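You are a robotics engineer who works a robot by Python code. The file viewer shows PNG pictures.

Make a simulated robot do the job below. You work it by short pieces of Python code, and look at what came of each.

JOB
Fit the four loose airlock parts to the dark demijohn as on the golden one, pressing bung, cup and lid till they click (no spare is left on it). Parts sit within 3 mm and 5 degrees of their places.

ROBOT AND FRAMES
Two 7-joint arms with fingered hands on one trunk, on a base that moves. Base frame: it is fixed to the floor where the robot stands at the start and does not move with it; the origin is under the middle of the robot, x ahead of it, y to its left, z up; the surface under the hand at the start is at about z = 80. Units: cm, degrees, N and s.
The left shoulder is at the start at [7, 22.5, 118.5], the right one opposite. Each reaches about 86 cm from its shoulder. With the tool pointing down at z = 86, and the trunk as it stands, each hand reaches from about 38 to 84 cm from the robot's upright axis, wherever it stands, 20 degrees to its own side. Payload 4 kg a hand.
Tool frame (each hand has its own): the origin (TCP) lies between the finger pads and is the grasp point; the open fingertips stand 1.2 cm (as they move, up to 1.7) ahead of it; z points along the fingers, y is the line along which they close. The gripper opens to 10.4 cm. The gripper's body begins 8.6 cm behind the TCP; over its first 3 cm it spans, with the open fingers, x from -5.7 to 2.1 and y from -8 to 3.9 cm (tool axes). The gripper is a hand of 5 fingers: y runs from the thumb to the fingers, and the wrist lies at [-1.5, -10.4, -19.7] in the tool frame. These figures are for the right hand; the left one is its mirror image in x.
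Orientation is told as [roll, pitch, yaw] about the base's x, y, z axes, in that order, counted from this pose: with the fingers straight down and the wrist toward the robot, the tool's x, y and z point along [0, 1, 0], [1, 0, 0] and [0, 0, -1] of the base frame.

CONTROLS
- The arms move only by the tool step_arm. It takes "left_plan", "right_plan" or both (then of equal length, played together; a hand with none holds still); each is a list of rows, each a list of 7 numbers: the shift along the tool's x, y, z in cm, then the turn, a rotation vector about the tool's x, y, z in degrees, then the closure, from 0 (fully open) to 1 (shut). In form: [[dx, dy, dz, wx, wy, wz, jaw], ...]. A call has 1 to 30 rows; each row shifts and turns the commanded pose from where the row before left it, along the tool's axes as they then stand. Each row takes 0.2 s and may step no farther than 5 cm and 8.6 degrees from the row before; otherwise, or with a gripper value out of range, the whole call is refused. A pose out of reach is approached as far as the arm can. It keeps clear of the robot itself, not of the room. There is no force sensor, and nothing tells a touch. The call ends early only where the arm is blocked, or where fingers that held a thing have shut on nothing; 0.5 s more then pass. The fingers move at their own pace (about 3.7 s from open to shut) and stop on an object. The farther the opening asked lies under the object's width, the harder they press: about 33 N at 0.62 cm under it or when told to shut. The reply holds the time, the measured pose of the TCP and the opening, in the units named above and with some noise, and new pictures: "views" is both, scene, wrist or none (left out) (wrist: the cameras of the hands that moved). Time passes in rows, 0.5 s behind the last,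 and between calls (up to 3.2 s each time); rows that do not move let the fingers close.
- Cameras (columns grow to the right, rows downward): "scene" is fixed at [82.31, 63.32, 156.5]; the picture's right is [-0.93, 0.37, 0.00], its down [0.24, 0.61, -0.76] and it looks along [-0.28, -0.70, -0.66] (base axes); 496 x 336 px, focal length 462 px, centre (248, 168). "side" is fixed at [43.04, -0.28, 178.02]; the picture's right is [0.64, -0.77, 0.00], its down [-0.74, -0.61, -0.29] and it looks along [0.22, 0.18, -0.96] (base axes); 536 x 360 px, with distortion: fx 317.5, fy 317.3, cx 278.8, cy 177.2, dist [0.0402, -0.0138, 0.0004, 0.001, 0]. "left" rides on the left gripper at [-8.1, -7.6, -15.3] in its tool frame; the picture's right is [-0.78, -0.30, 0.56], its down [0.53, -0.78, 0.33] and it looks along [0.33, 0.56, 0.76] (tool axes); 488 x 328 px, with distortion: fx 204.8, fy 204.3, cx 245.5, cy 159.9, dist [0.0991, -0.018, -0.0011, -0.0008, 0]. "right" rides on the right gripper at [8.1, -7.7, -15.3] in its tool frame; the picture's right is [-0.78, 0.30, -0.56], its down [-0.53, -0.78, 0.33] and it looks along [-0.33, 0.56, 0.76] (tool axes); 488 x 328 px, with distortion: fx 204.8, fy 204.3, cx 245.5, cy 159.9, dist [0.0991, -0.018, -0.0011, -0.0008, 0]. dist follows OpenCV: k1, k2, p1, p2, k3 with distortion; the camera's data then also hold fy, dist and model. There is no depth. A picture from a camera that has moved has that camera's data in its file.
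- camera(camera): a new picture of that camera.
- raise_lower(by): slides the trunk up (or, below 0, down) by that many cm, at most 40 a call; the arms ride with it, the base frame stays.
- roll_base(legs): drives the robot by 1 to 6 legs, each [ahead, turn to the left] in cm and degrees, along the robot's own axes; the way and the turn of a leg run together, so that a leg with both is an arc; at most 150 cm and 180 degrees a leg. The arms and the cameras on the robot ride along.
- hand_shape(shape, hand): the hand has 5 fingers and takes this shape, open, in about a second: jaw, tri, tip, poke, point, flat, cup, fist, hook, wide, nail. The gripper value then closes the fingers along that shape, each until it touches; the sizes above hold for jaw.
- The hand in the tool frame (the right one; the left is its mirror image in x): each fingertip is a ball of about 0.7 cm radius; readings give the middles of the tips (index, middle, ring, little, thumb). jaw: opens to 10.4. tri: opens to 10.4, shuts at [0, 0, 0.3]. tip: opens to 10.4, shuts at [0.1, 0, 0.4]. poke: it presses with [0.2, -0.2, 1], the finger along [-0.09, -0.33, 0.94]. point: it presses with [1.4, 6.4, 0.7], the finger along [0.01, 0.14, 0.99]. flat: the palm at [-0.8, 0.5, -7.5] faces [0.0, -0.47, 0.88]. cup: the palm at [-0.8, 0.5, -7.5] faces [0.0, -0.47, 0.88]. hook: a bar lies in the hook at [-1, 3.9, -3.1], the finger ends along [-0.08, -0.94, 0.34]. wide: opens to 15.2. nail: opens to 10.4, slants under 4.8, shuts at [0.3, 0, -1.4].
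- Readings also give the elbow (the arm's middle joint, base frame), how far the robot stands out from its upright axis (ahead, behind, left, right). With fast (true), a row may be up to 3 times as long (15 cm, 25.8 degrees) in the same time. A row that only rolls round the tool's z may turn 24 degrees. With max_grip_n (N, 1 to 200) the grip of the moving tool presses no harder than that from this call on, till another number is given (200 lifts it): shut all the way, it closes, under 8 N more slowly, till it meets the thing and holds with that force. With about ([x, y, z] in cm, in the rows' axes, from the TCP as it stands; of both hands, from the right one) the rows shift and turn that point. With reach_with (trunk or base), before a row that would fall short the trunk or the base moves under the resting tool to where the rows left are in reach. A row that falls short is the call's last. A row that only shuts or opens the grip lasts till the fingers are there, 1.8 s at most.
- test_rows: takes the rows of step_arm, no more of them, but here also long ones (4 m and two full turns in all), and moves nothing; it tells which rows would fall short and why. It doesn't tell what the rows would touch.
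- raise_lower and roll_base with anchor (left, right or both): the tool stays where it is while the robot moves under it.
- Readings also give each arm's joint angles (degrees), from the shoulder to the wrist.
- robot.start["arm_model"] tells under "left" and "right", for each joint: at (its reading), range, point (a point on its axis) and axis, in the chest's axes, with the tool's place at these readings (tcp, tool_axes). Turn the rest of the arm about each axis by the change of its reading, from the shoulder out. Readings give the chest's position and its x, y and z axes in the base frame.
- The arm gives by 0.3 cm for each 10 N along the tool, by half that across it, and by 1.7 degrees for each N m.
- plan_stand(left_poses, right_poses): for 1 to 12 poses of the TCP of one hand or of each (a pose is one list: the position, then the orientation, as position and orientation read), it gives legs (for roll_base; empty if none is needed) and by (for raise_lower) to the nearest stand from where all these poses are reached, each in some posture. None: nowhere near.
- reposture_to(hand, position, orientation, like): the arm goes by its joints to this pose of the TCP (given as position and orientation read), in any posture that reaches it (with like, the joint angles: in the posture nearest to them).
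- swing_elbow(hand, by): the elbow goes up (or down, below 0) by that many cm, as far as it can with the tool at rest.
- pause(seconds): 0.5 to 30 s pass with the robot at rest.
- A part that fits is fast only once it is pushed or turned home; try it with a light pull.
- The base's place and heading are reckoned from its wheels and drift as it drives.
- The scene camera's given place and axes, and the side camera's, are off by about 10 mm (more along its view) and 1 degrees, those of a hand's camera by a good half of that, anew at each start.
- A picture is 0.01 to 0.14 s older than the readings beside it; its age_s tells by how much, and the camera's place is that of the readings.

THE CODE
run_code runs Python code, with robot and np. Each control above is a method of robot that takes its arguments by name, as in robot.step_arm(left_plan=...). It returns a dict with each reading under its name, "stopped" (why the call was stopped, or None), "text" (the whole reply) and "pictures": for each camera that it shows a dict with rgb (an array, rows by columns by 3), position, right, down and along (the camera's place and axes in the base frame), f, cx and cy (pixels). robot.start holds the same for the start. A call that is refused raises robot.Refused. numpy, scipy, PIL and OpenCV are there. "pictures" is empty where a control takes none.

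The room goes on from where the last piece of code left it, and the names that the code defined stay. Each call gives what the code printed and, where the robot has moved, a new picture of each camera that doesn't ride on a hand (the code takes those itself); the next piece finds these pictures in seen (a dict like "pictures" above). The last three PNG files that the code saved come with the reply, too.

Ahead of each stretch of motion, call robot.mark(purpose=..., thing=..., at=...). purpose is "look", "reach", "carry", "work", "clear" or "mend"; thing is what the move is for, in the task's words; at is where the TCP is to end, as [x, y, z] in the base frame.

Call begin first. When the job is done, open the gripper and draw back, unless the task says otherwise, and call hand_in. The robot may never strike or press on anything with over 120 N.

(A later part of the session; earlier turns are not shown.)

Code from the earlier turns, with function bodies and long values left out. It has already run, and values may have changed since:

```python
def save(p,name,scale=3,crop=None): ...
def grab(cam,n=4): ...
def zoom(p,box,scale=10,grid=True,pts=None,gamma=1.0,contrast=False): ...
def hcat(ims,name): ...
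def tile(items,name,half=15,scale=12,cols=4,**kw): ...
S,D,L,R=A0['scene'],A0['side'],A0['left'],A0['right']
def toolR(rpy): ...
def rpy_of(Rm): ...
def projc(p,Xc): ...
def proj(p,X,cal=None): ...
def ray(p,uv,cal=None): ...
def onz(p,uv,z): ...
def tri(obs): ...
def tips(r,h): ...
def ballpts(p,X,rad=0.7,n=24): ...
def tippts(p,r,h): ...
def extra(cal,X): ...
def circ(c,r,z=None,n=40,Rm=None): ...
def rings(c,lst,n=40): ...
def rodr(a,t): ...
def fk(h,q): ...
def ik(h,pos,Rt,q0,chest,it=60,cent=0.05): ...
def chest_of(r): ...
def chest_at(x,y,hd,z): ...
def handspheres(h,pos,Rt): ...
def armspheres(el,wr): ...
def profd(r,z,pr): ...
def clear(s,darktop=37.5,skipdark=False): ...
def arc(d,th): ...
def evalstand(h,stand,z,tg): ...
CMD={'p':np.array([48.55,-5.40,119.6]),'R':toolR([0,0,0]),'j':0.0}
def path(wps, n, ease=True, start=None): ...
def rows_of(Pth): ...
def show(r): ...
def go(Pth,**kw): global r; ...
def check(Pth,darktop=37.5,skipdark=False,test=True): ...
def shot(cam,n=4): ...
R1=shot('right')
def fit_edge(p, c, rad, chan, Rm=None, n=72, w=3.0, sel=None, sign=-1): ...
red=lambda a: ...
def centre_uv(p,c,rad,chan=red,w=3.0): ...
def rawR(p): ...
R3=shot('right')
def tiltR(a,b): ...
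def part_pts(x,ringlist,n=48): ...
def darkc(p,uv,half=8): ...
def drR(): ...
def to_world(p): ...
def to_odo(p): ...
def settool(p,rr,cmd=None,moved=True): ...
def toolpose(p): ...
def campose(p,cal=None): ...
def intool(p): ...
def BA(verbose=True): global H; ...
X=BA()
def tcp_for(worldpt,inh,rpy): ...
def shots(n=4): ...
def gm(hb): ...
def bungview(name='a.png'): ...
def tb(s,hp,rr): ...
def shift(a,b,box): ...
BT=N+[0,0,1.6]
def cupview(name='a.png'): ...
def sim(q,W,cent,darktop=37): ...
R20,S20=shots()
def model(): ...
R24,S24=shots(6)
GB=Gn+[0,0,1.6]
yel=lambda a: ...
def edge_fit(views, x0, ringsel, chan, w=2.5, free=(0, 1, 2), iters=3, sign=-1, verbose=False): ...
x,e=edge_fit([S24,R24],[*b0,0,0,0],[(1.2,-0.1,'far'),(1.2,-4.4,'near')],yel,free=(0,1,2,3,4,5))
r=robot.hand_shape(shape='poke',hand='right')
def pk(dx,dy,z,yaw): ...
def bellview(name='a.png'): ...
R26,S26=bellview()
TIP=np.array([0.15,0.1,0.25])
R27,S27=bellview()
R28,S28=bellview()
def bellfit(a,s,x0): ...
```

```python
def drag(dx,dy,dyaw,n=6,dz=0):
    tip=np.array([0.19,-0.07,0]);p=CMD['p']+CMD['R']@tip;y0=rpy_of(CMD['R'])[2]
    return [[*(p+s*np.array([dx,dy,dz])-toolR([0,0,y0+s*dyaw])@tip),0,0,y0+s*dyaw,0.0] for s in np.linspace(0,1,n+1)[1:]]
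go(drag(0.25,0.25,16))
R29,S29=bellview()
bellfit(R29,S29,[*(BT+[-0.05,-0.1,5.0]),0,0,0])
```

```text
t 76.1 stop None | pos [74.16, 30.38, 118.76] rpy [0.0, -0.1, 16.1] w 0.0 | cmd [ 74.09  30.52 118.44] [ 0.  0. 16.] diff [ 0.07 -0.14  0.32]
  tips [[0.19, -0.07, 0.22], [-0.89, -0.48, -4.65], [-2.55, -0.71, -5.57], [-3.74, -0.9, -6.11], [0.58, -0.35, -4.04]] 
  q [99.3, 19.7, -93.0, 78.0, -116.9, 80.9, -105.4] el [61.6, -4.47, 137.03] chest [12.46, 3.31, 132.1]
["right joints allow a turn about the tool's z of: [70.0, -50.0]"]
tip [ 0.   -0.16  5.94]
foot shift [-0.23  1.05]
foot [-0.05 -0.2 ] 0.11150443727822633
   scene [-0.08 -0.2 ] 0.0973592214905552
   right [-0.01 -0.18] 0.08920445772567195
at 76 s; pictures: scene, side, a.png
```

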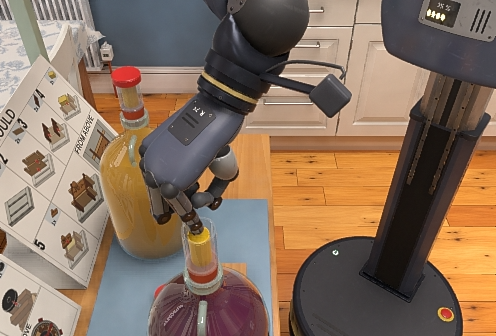

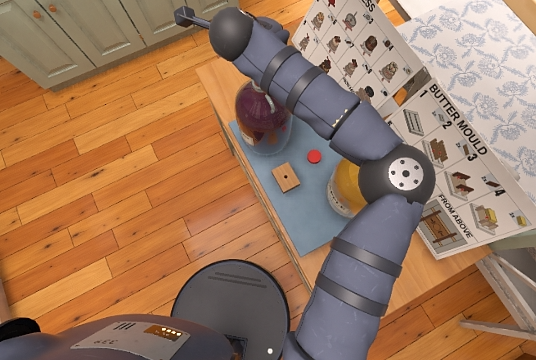

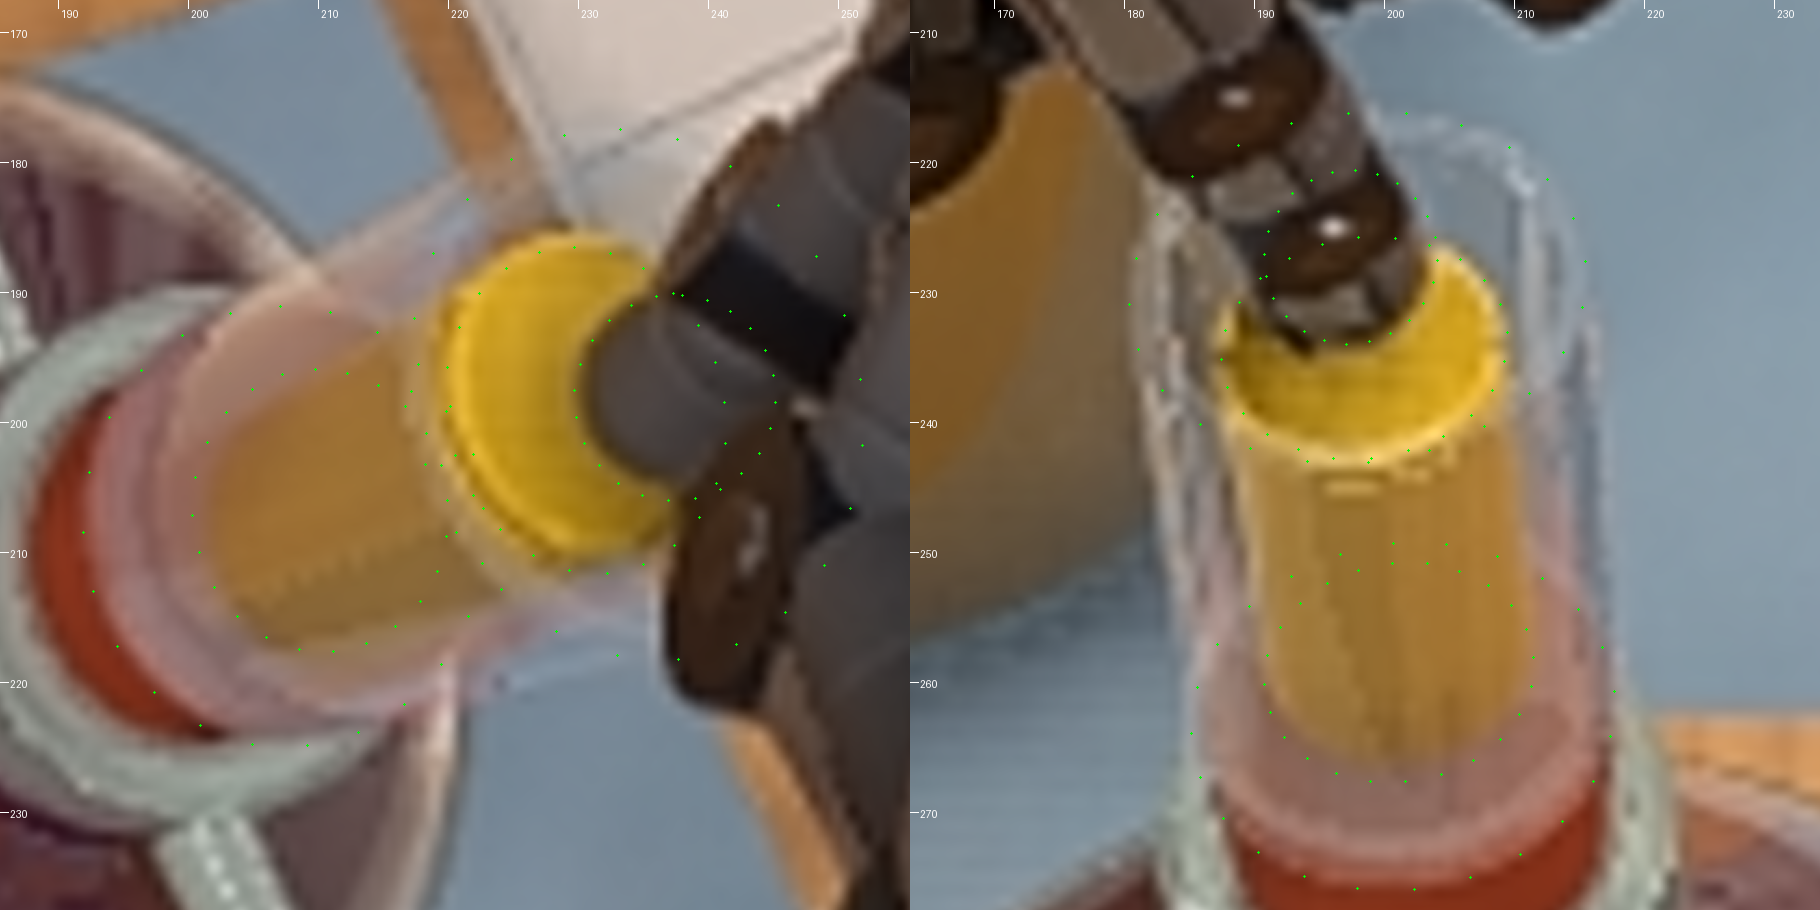

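```python
A=drag(0.1,-0.04,-12,5);e_=np.array(A[-1])
B=[e_+[-0.05,0,0.2,0,0,0,0],e_+[-0.1,0,0.45,0,0,0,0],e_+[-0.1,0,1.2,0,0,1,0],e_+[-0.1,0,2.4,0,0,2,0],e_+[-0.1,0,3.6,0,0,3,0]]
go(np.vstack([A,B]))
R30,S30=bellview()
x=bellfit(R30,S30,[*(BT+[-0.05,-0.1,5.0]),0,0,0])
x,e=edge_fit([S30,R30],x,[(1.2,-0.1,'far'),(1.2,-4.4,'near')],yel,free=(0,1,2,3,4,5));print(x-[*BT,0,0,0],e)
```

```text
t 78.7 stop None | pos [73.92, 30.29, 122.0] rpy [0.0, 0.3, 6.9] w 0.0 | cmd [ 74.05  30.46 122.04] [0. 0. 7.] diff [-0.13 -0.17 -0.04]
  tips [[0.21, 0.08, 0.26], [-0.89, -0.48, -4.65], [-2.55, -0.71, -5.57], [-3.74, -0.9, -6.11], [0.58, -0.35, -4.04]] 
  q [102.6, 16.4, -92.1, 74.0, -115.0, 88.4, -99.9] el [60.86, -3.16, 139.02] chest [12.52, 3.33, 132.1]
["right joints allow a turn about the tool's z of: [60.0, -60.0]"]
tip [-0.   -0.18  9.3 ]
foot shift [0.19 1.53]
foot [-0.14 -0.05] 0.08809418231916422
   scene [-0.14 -0.05] 0.0897676535224491
   right [-0.14 -0.06] 0.09032488821063431
[-0.15 -0.07  5.02  0.43 -0.13 -0.03] 0.09994667262993874
at 79 s; pictures: scene, side, a.png
```

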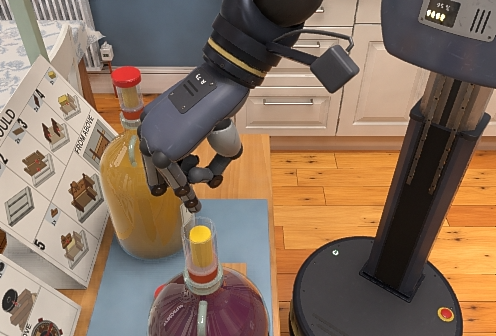

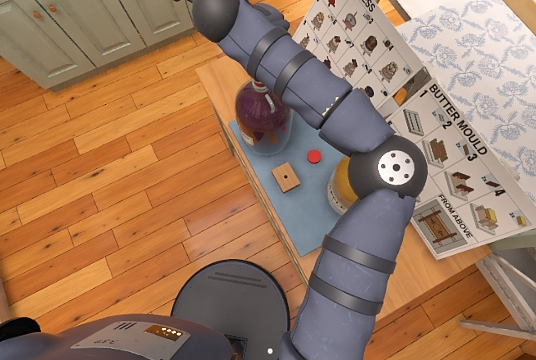

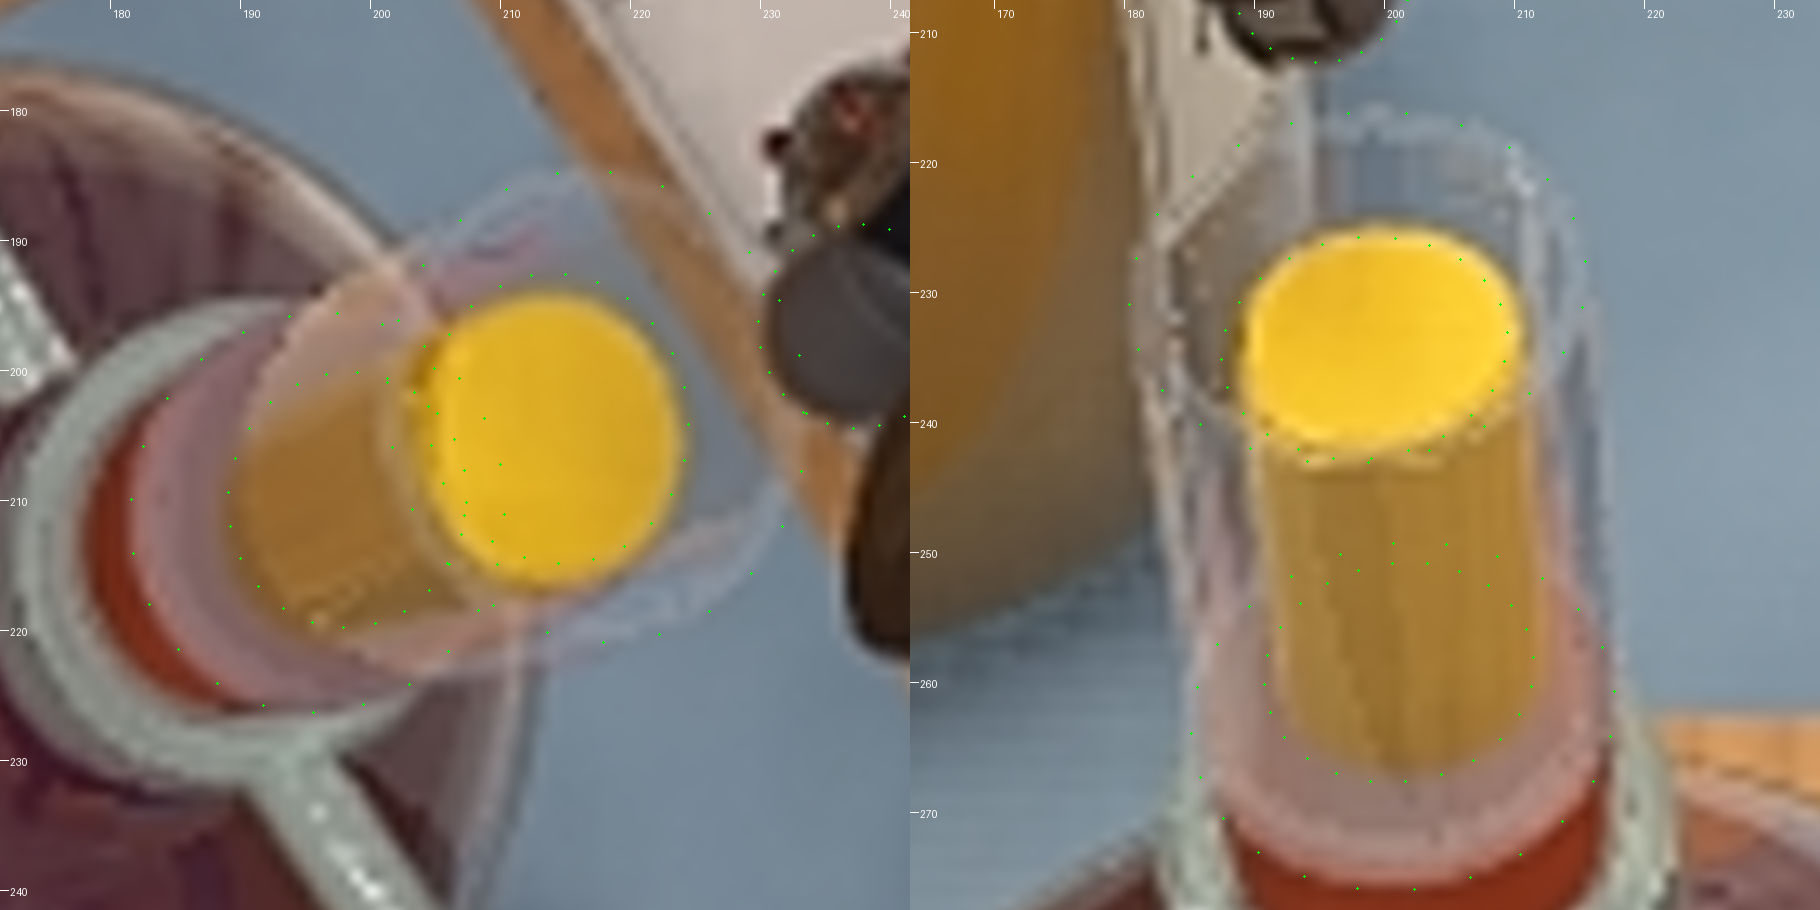

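```python
redc=lambda a:(a[...,0]-a[...,2])/(a.sum(-1)+30)*300
xl,e=edge_fit([R20,R1,R3,D,R],[*X['lid'],0,0,0],[(2.15,-0.08,'far'),(2.15,-1.15,'near')],redc,free=(0,1,2,5),w=3.5);print(xl,e)
LID=xl[:3].copy()
M=part_pts(xl,[(2.15+xl[5],0),(2.15+xl[5],-1.15)],30)
tile([(p,*proj(p,LID),proj(p,M)) for p in (R20,R1,R3)],'a.png',half=34,scale=8)
for yw in (6,10,14,18):
    ol=[0,-1.5,yw]
    hv=tcp_for(LID+[0,0,3.5],np.array([-0.05,0.15,0]),ol)
    P1=path([([75.5,23,121.5],[0,0,yw],0.35),([hv[0],hv[1]+1.5,113],ol,0.38),([hv[0],hv[1],102],ol,0.38),(hv,ol,0.38)],18)
    W=np.vstack([P1,[[hv[0],hv[1],z,*ol,0.4] for z in(84,82.5)]])
    s_=sim(r['right_joint angles'],W,0.0)
    cl=[(clear(handspheres('right',w[:3],toolR(w[3:6])),37),clear(armspheres(pts[3],pts[5]),37)) for w,(q,e,pts) in zip(W,s_)]
    print(yw,'hand dark',min(c[0]['neck'] for c in cl),'hand gold',min(c[0]['glid'] for c in cl),'arm gold',[c[1]['glid'] for c in cl[-8:]],s_[-1][0],s_[-1][2][3])
```

```text
[76.98 13.65 82.49  0.    0.    0.02] 0.20126308947907073
6 hand dark (2.1, 10) hand gold (2.0, 3) arm gold [(4.2, 2), (4.2, 2), (4.3, 2), (4.4, 3), (4.3, 1), (3.7, 1), (2.8, 1), (2.3, 1)] [  66.01   33.78 -108.28   77.09 -152.42   55.32  -76.61] [ 60.63 -14.02 119.86]
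10 hand dark (2.9, 10) hand gold (1.9, 3) arm gold [(4.0, 2), (4.0, 2), (4.0, 2), (4.1, 2), (3.9, 1), (3.3, 1), (2.3, 1), (1.8, 1)] [  65.44   35.02 -107.42   77.66 -153.59   52.62  -80.01] [ 60.55 -14.76 119.79]
14 hand dark (3.8, 10) hand gold (1.8, 3) arm gold [(3.8, 2), (3.7, 2), (3.8, 2), (3.9, 2), (3.5, 0), (2.9, 1), (1.9, 1), (1.3, 1)] [  64.8    36.21 -106.43   78.06 -154.48   49.82  -83.69] [ 60.45 -15.48 119.69]
18 hand dark (4.7, 10) hand gold (1.6, 1) arm gold [(3.6, 2), (3.5, 2), (3.6, 2), (3.6, 2), (2.9, 0), (2.3, 0), (1.4, 1), (0.8, 1)] [  64.09   37.33 -105.29   78.29 -155.03   46.93  -87.68] [ 60.33 -16.17 119.57]
at 79 s; pictures: a.png
```

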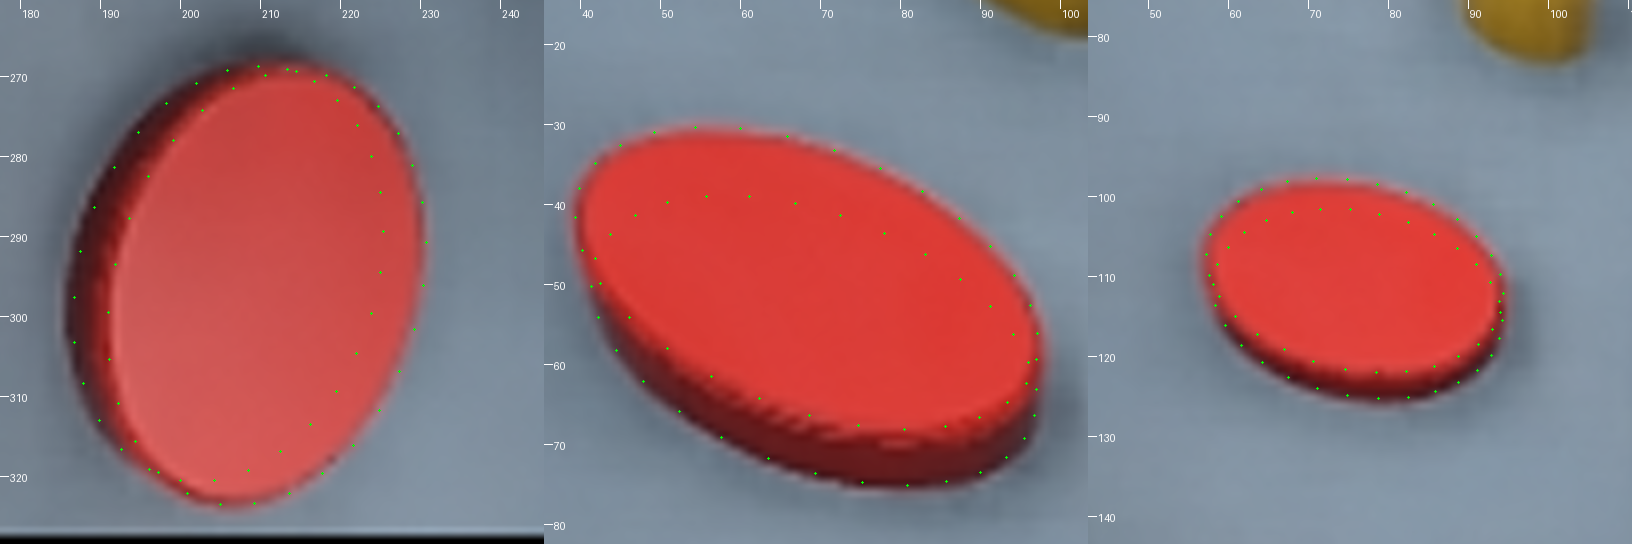

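```python
ol=[0,-1.5,6]
hv=tcp_for(LID+[0,0,3.0],np.array([-0.05,0.15,0]),ol)
robot.mark(purpose='reach',thing='lid',at=[float(hv[0]),float(hv[1]),82.55])
r=robot.hand_shape(shape='tri',hand='right');CMD['j']=0.0
P1=path([([75.5,23,121.5],[0,0,6],0.3),([hv[0],hv[1]+1.5,113],ol,0.38),([hv[0],hv[1],102],ol,0.38),(hv,ol,0.38)],19)
print(robot.test_rows(right_plan=rows_of(P1))['text'])
go(P1)
R31,S31=shots();D31=shot('side')
M=rings(LID,[(2.17,0),(2.17,-1.2)],30)
x,e=edge_fit([R31],[*LID,0,0,0],[(2.17,-0.08,'far'),(2.17,-1.2,'near')],redc,free=(0,1,5),w=3);print(x,e)
tile([(R31,228,203,proj(R31,M))],'a.png',half=45,scale=10)
print('demijohns',shift(S30,S31,(180,215,225,300)),shift(S,S31,(108,62,143,88)))
```

```text
every row is in reach
right fingertips at the last pose, as now bent (base frame): [[82.6, 14.8, 85.4], [82.9, 13.0, 85.3], [76.4, 10.7, 91.0], [76.3, 9.5, 91.7], [71.0, 12.6, 85.3]]
t 84.6 stop None | pos [76.93, 13.27, 85.44] rpy [0.1, -1.2, 5.9] w 6.37 | cmd [76.97 13.38 85.51] [-0.  -1.5  6. ] diff [-0.04 -0.11 -0.07]
  tips [[0.85, 3.89, 0.36], [-0.84, 3.91, 0.37], [-2.55, -0.71, -5.57], [-3.64, -0.81, -6.18], [-0.02, -4.01, 0.35]] 
  q [68.1, 36.2, -106.1, 81.9, -150.5, 58.7, -79.3] el [60.99, -15.26, 121.16] chest [12.63, 3.39, 132.03]
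["right joints allow a turn about the tool's z of: [90.0, -60.0]"]
[76.89 13.67 82.49  0.    0.   -0.01] 0.15275323485539777
demijohns [-0.14  0.29] [ 0.03 -0.01]
at 85 s; pictures: scene, side, a.png
```

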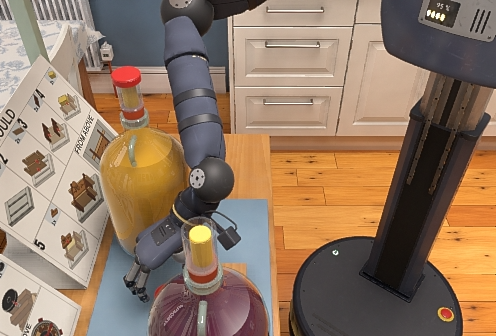

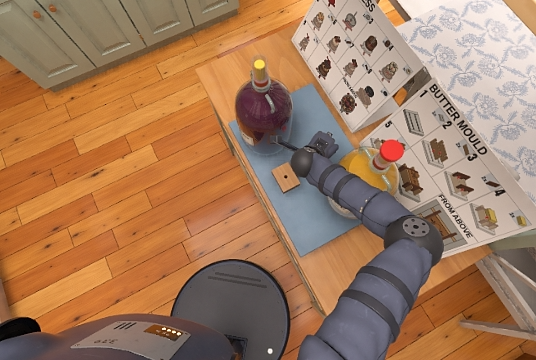

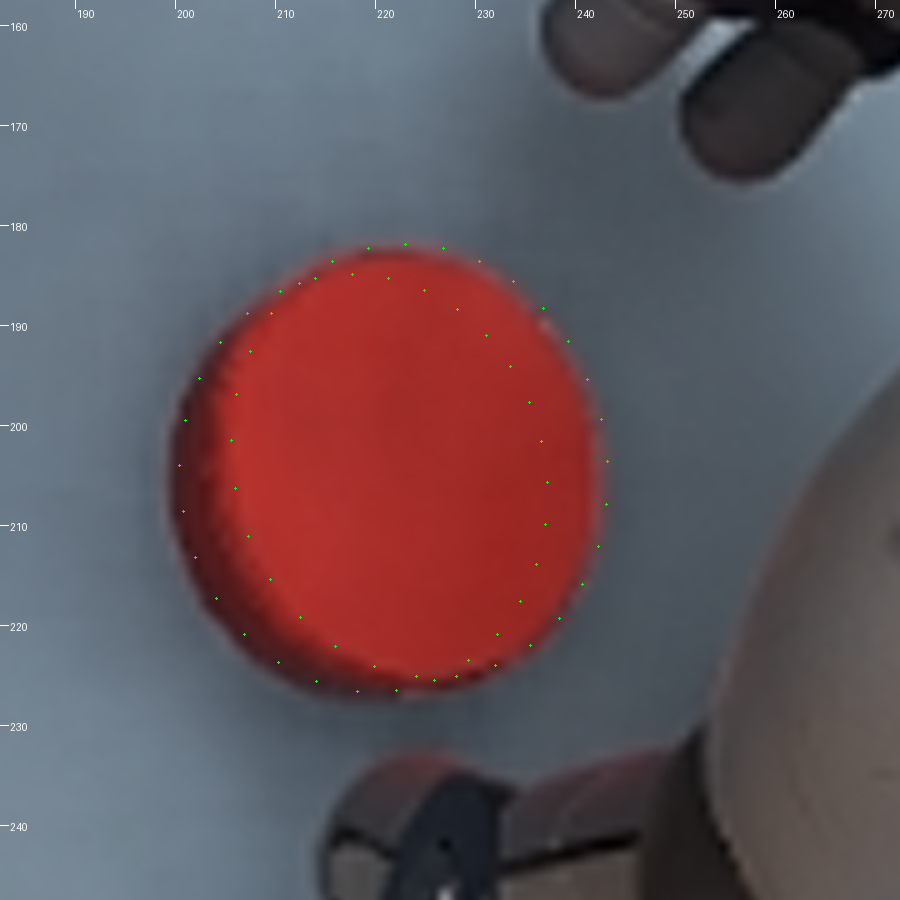

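```python
g=[76.98,13.42,82.48]
go(path([(g,ol,0.45)],5))
dz=r['right_position'][2]-g[2]
if dz>0.2: g[2]+=dz-0.05
go([[*g,*ol,0.56],[*g,*ol,0.78],[*g,*ol,0.78]],max_grip_n=12)
R32,S32=shots()
x,e=edge_fit([R32],[*LID,0,0,0],[(2.17,-0.08,'far'),(2.17,-1.2,'near')],redc,free=(0,1,5),w=3);print(x,e)
tile([(R32,235,200,proj(R32,M)),(S32,155,290,proj(S32,M))],'a.png',half=45,scale=10,gamma=0.7)
```

```text
t 85.9 stop None | pos [77.03, 13.35, 82.4] rpy [0.1, -1.2, 6.0] w 5.74 | cmd [76.98 13.42 82.48] [-0.  -1.5  6. ] diff [ 0.05 -0.07 -0.08]
  tips [[0.88, 3.64, 0.37], [-0.91, 3.65, 0.32], [-2.55, -0.71, -5.57], [-3.62, -0.81, -6.19], [0.07, -3.65, 0.34]] 
  q [65.0, 33.8, -106.5, 76.6, -152.5, 55.6, -78.0] el [60.09, -14.21, 119.54] chest [12.63, 3.39, 132.03]
["right joints allow a turn about the tool's z of: [80.0, -60.0]"]
t 87.4 stop None | pos [77.05, 13.31, 82.4] rpy [0.0, -1.2, 5.9] w 3.93 | cmd [76.98 13.42 82.48] [-0.  -1.5  6. ] diff [ 0.07 -0.11 -0.08]
  tips [[0.92, 2.56, 0.43], [-0.95, 2.75, 0.29], [-2.47, -0.64, -6.25], [-3.62, -0.8, -6.88], [0.02, -2.62, 0.38]] 
  q [65.0, 33.8, -106.5, 76.7, -152.6, 55.6, -78.0] el [60.09, -14.21, 119.54] chest [12.63, 3.39, 132.03]
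["right joints allow a turn about the tool's z of: [80.0, -60.0]"]
[77.13 13.64 82.49  0.    0.    0.03] 0.21256610151851985
at 87 s; pictures: scene, side, a.png
```

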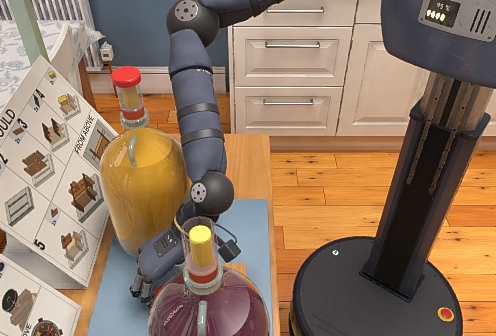

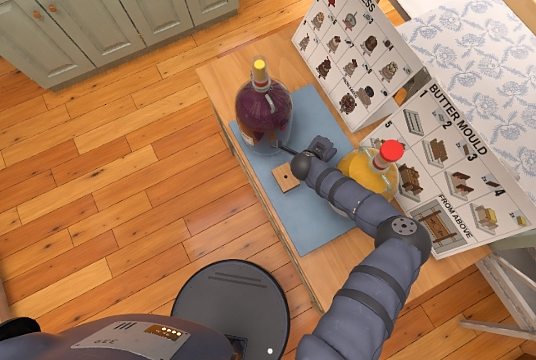

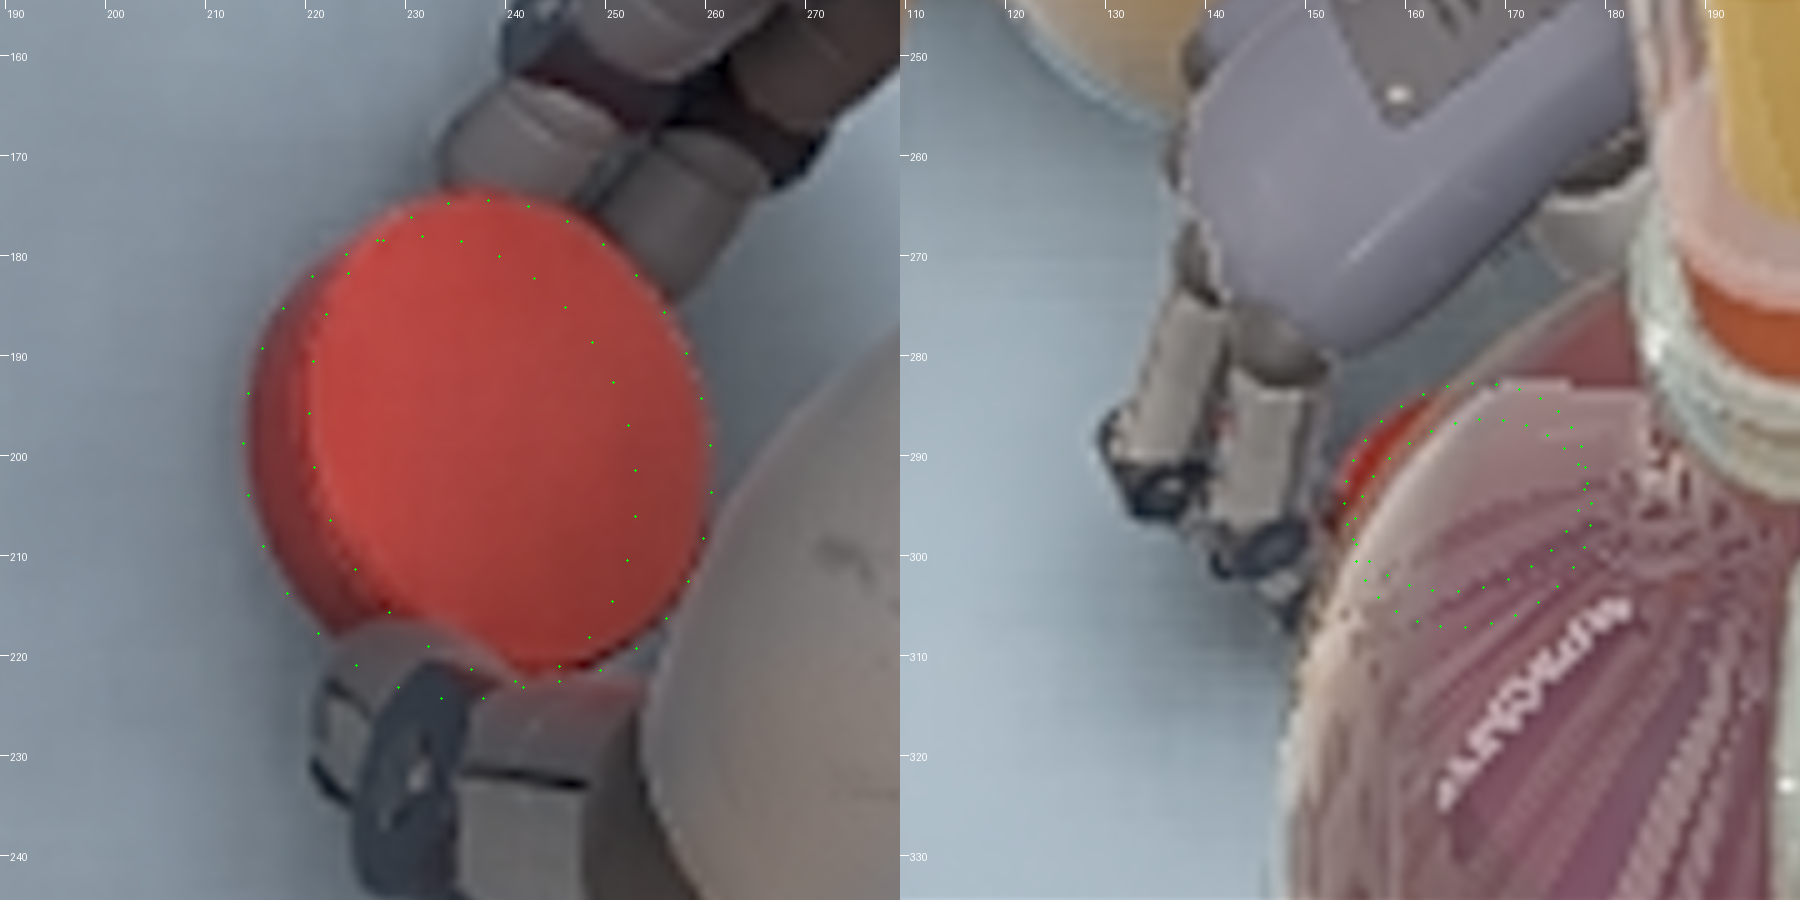

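```python
tp,tR=toolpose(R32);LH=tR.T@(x[:3]-tp);print(LH)
o2=[0,-1.4,0]
t=tcp_for(BT+[0,0,8.0],LH,o2);print(t)
robot.mark(purpose='carry',thing='lid',at=[float(t[0]),float(t[1]),float(t[2]-1.9)])
g=CMD['p'].copy()
P2=path([([g[0],g[1],102],ol,0.78),([g[0],g[1]+1.5,113],ol,0.78),([75.7,22,120.8],[0,-1.4,3],0.78),([74.3,28.6,121.4],o2,0.78),(t,o2,0.78)],21)
go(P2)
R33,S33=shots(6)
tp,tR=toolpose(R33);lt=tp+tR@LH;print('by hand',lt-BT,'in hand',shift(R32,R33,(212,168,262,224)))
x,e=edge_fit([R33,S33],[*lt,0,0,0],[(2.17,-0.08,'far'),(2.17,-1.2,'near')],redc,free=(0,1,2,3,4,5),w=2.5);print(x-[*BT,0,0,0],e)
M=np.vstack([rings([*BT[:2],lt[2]],[(2.17,0),(2.17,-1.2)],24),rings(BT,[(1.85,0),(1.85,5.8)],24)])
tile([(R33,222,203,proj(R33,M)),(S33,*proj(S33,BT+[0,0,4.5]),proj(S33,M))],'a.png',half=46,scale=10)
```

```text
[-0.08  0.19 -0.08]
[ 73.84  30.89 120.36]
t 92.2 stop None | pos [73.74, 30.79, 120.26] rpy [0.2, -1.5, 0.3] w 3.89 | cmd [ 73.84  30.89 120.36] [ 0.  -1.4  0. ] diff [-0.1 -0.1 -0.1]
  tips [[0.92, 2.56, 0.43], [-0.95, 2.75, 0.29], [-2.51, -0.5, -6.49], [-3.74, -0.53, -7.1], [0.02, -2.62, 0.38]] 
  q [100.4, 14.1, -92.5, 73.3, -118.7, 91.7, -92.3] el [60.56, -1.91, 137.69] chest [12.62, 3.39, 132.04]
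["right joints allow a turn about the tool's z of: [60.0, -70.0]"]
by hand [-0.04 -0.09  7.94] in hand [ 0.13 -0.62]
[-0.07 -0.1   7.87  2.55 -1.44  0.02] 0.2330657760911532
at 92 s; pictures: scene, side, a.png
```

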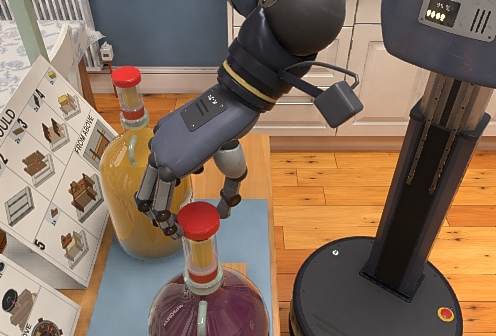

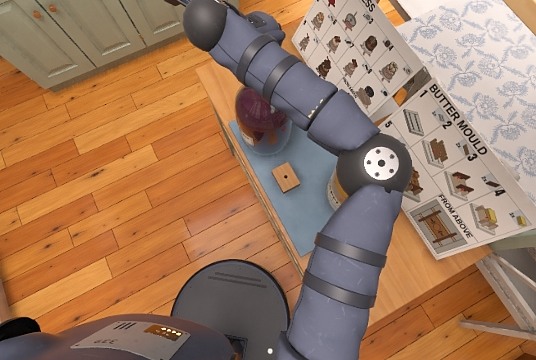

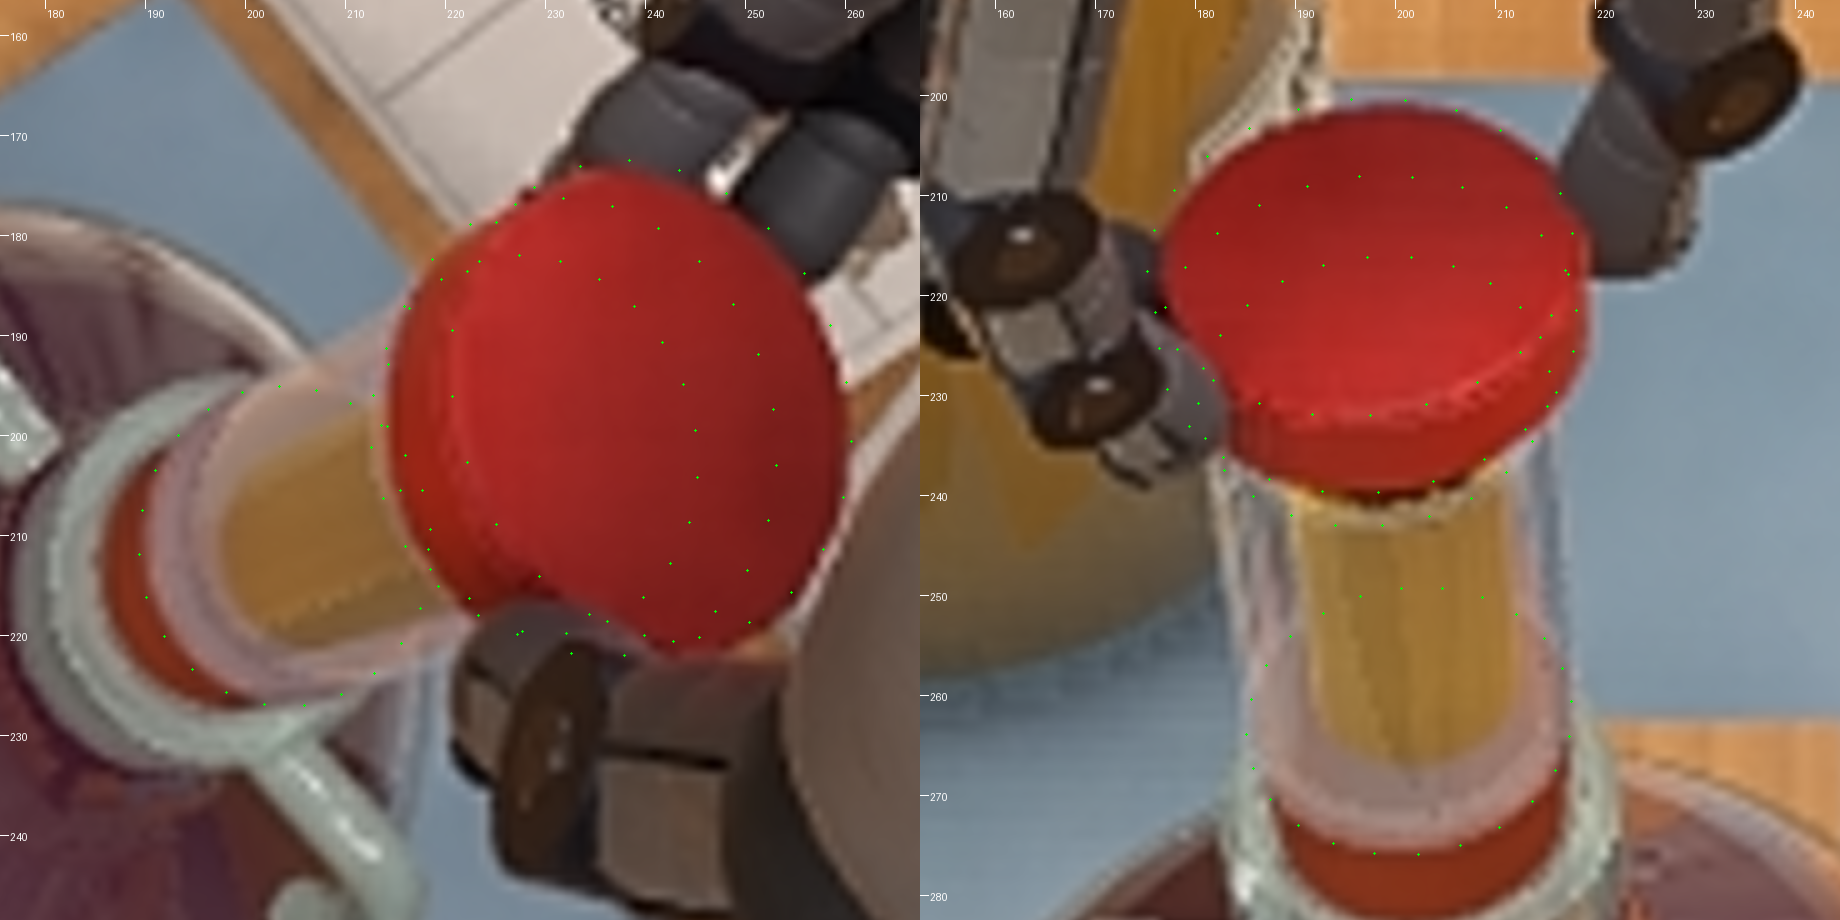

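```python
ls=np.array([73.95,30.95,118.55])
go([[ls[0],ls[1],z,*o2,0.78] for z in(120.1,119.75,119.45,119.2,118.95,118.72)])
def lidview(name='a.png'):
    a,s=shots(6);tp,tR=toolpose(a);lt=tp+tR@LH;print('by hand',lt-BT,'in hand',shift(R33,a,(212,168,262,224)))
    x,e=edge_fit([s],[*BT[:2],max(lt[2],BT[2]+6.1),0,0,0],[(2.17,-0.08,'far'),(2.17,-1.2,'near')],redc,free=(0,2,5),w=2.5);print('scene fit',x-[*BT,0,0,0],e)
    M=np.vstack([rings(BT,[(1.85,0),(2.17,6.12),(2.17,4.92)],24)])
    tile([(a,226,203,proj(a,M)),(s,*proj(s,BT+[0,0,4]),proj(s,M))],name,half=42,scale=11);return a,s
R34,S34=lidview()
print('golden, same fit',edge_fit([S34],[*X['glid'],0,0,0],[(2.17,-0.08,'far'),(2.17,-1.2,'near')],redc,free=(0,2,5),w=2.5)[0]-[*GB,0,0,0])
```

```text
t 93.9 stop None | pos [73.81, 30.84, 118.73] rpy [0.2, -1.5, 0.2] w 3.86 | cmd [ 73.95  30.95 118.72] [ 0.  -1.4  0. ] diff [-0.14 -0.11  0.01]
  tips [[0.92, 2.56, 0.43], [-0.91, 2.71, 0.42], [-2.52, -0.4, -6.6], [-3.74, -0.53, -7.1], [0.07, -2.57, 0.3]] 
  q [99.1, 14.1, -93.3, 73.5, -119.6, 90.6, -91.4] el [60.7, -1.91, 137.19] chest [12.63, 3.39, 132.04]
["right joints allow a turn about the tool's z of: [60.0, -70.0]"]
by hand [0.11 0.01 6.38] in hand [-0.22 -0.04]
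scene fit [ 0.03  0.    6.24  0.    0.   -0.03] 0.10699284019527269
golden, same fit [ 0.02  0.    6.19  0.    0.   -0.  ]
at 94 s; pictures: scene, side, a.png
```

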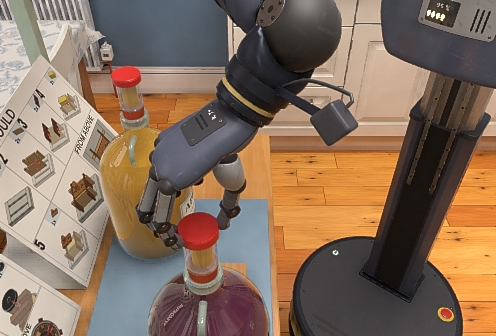

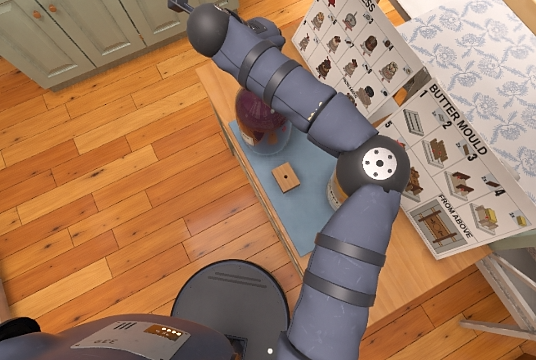

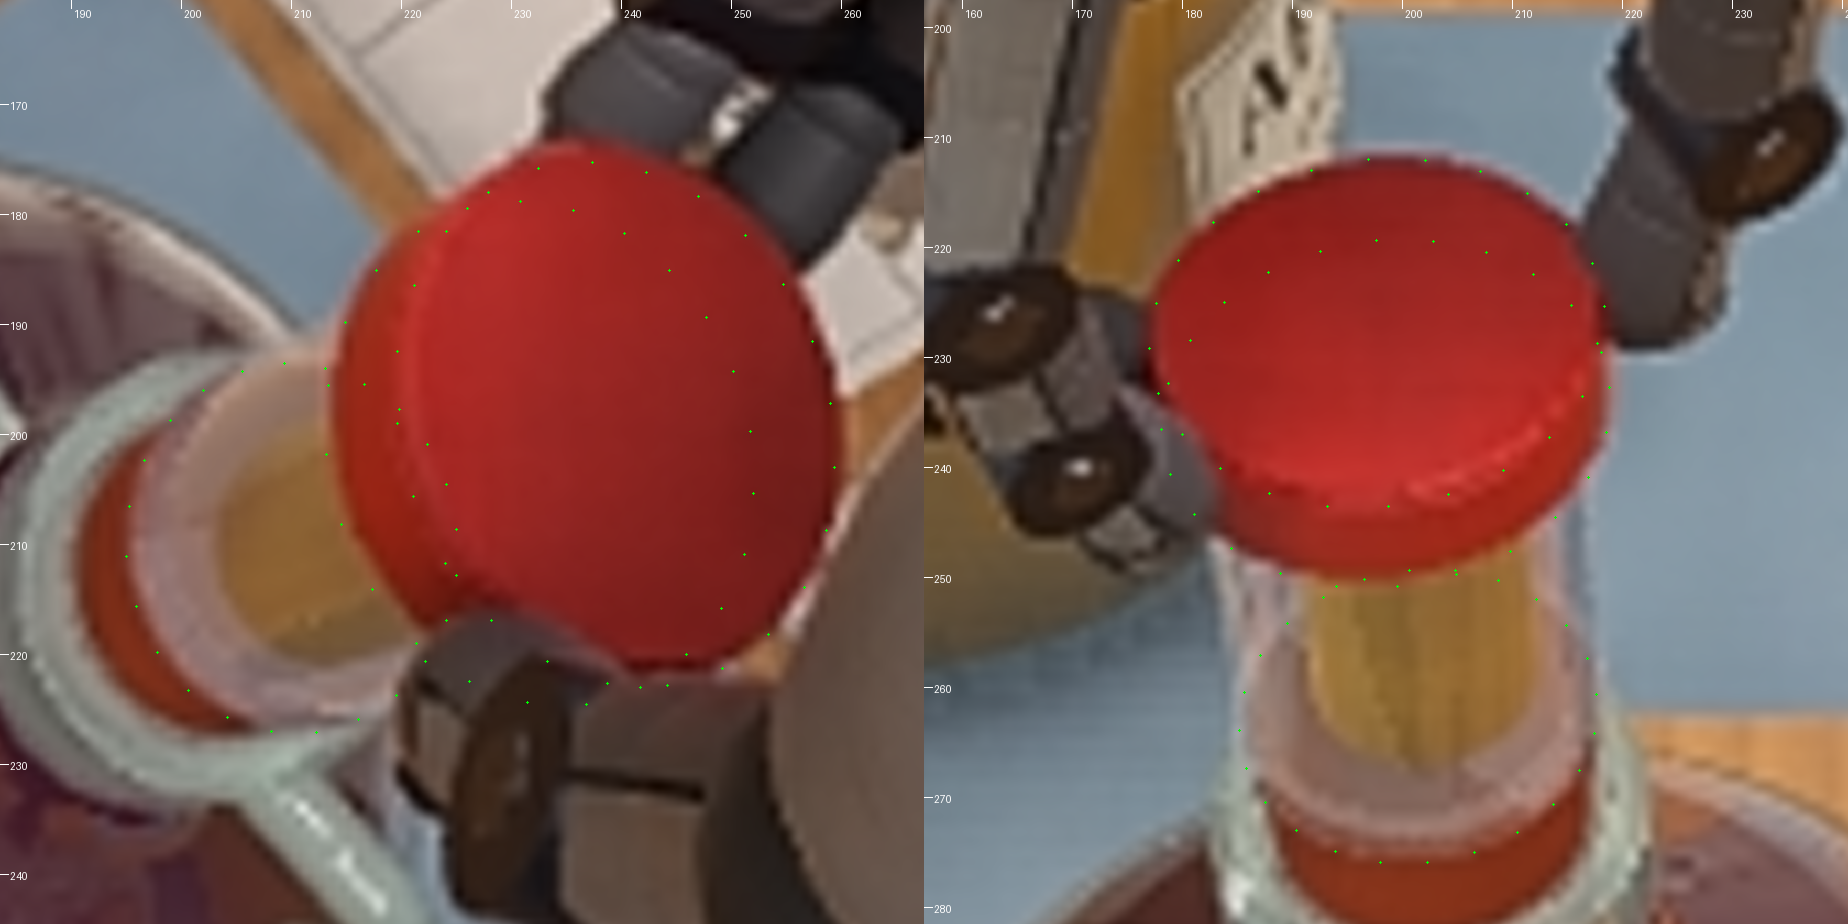

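```python
robot.mark(purpose='work',thing='lid',at=[73.93,30.95,118.6])
ls=np.array([73.93,30.95,118.6])
go([[ls[0],ls[1],z,*o2,0.78] for z in(118.6,118.4,118.2,118.0,117.85,117.85)],max_grip_n=30)
R35,S35=lidview()
print('lid',shift(S34,S35,(188,208,214,254)))
```

```text
t 95.2 stop None | pos [73.89, 30.77, 118.53] rpy [0.5, -1.7, 0.2] w 3.34 | cmd [ 73.93  30.95 117.85] [ 0.  -1.4  0. ] diff [-0.04 -0.18  0.68]
  tips [[0.97, 2.52, 0.37], [-0.9, 2.63, 0.4], [-2.63, -0.49, -6.62], [-3.74, -0.53, -7.1], [0.09, -2.44, 0.23]] 
  q [98.8, 14.2, -93.5, 73.7, -120.1, 90.2, -90.9] el [60.76, -1.75, 136.82] chest [12.4, 3.23, 132.04]
["right joints allow a turn about the tool's z of: [60.0, -70.0]"]
by hand [ 0.04 -0.03  5.92] in hand [ 0.82 -0.38]
scene fit [ 0.01  0.    6.09  0.    0.   -0.01] 0.10607295717048597
lid [0.17 0.74]
at 95 s; pictures: scene, side, a.png
```

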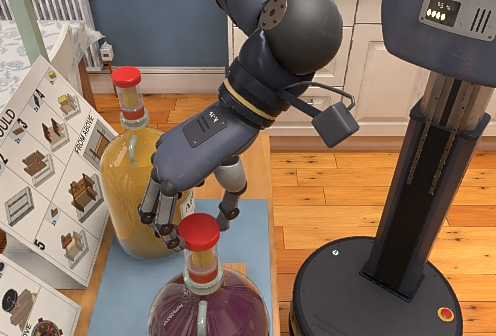

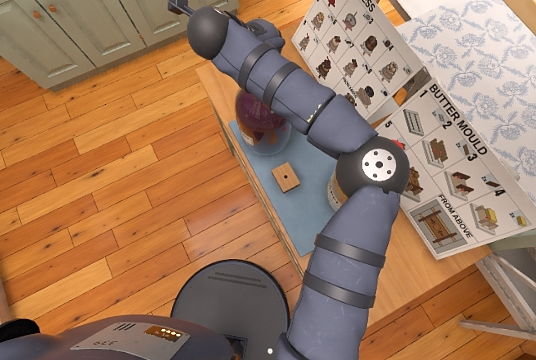

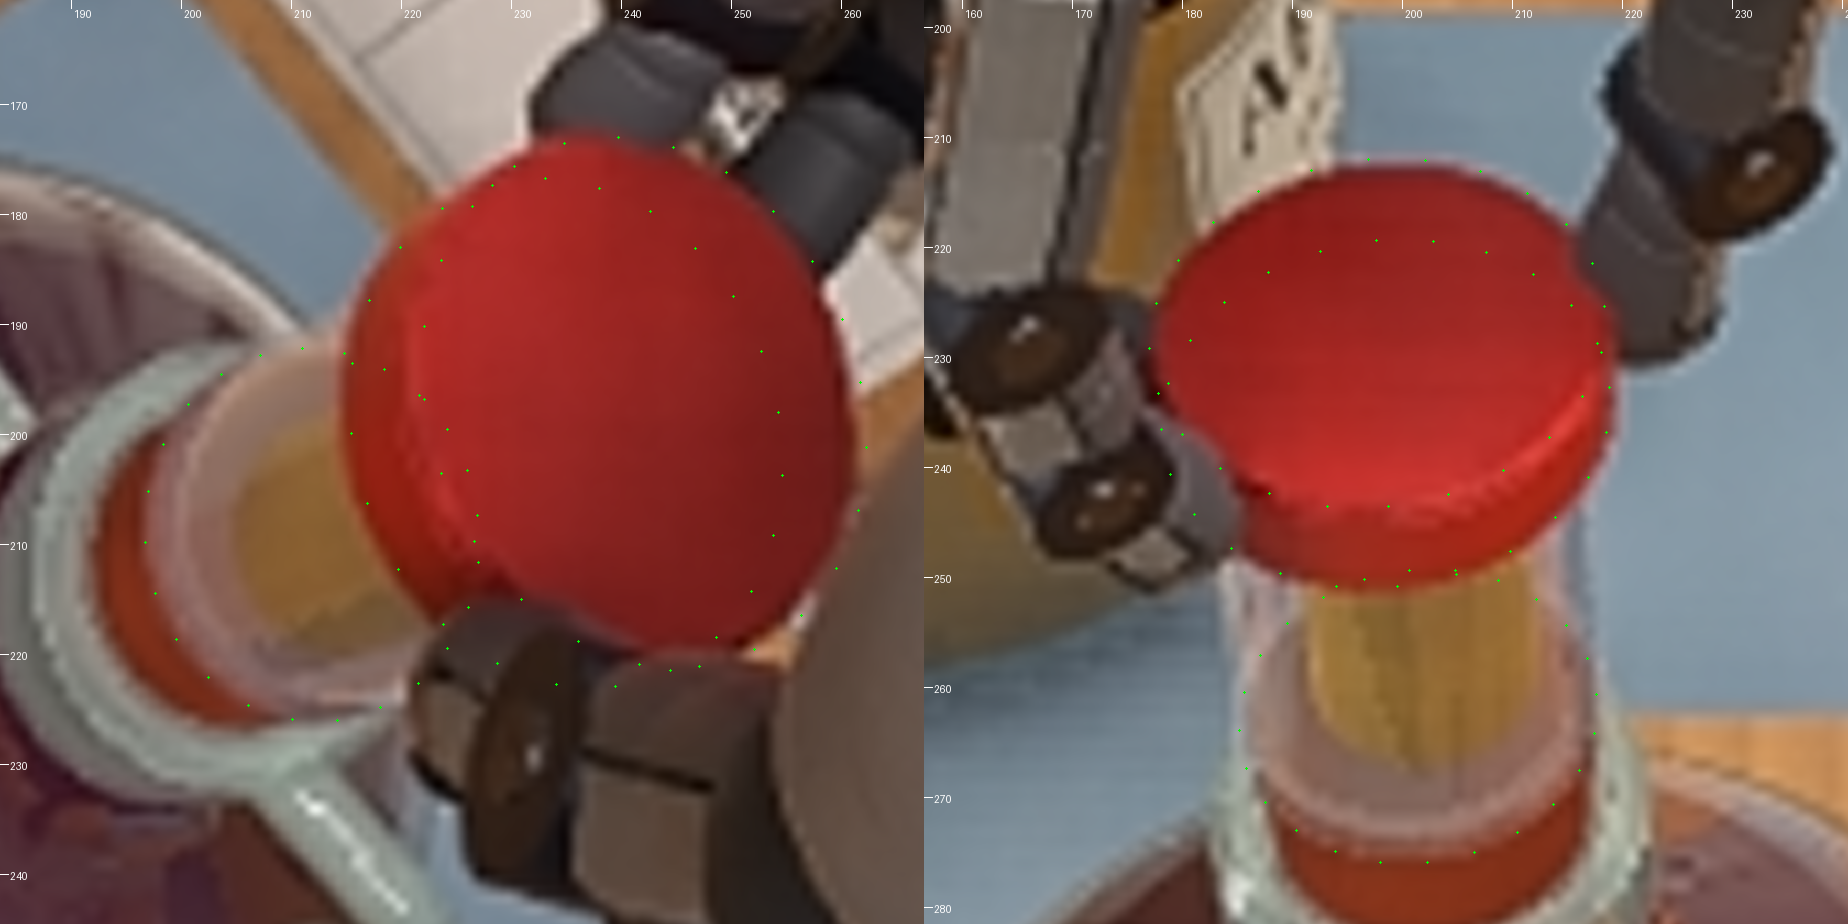

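```python
go([[ls[0],ls[1],z,*o2,0.78] for z in(118.2,118.5,118.7,118.85)],max_grip_n=15)
R36,S36=lidview()
print('lid',shift(S35,S36,(188,208,214,254)),'palm vs before press',shift(S34,S36,(180,100,240,150)))
```

```text
t 96.5 stop None | pos [74.03, 30.86, 118.57] rpy [0.1, -1.3, 0.1] w 3.56 | cmd [ 73.93  30.95 118.85] [ 0.  -1.4  0. ] diff [ 0.1  -0.09 -0.28]
  tips [[0.8, 2.53, 0.38], [-0.8, 2.6, 0.44], [-2.63, -0.49, -6.62], [-3.74, -0.53, -7.1], [-0.02, -2.66, 0.28]] 
  q [99.1, 14.0, -93.4, 73.4, -119.5, 90.5, -91.4] el [60.64, -1.82, 136.88] chest [12.49, 3.46, 131.99]
["right joints allow a turn about the tool's z of: [60.0, -70.0]"]
by hand [ 0.16 -0.    6.32] in hand [-0.19  0.25]
scene fit [ 0.01  0.    6.09  0.    0.   -0.01] 0.09049717144074512
lid [-0.03 -0.01] palm vs before press [-0.17  1.75]
at 96 s; pictures: scene, side, a.png
```

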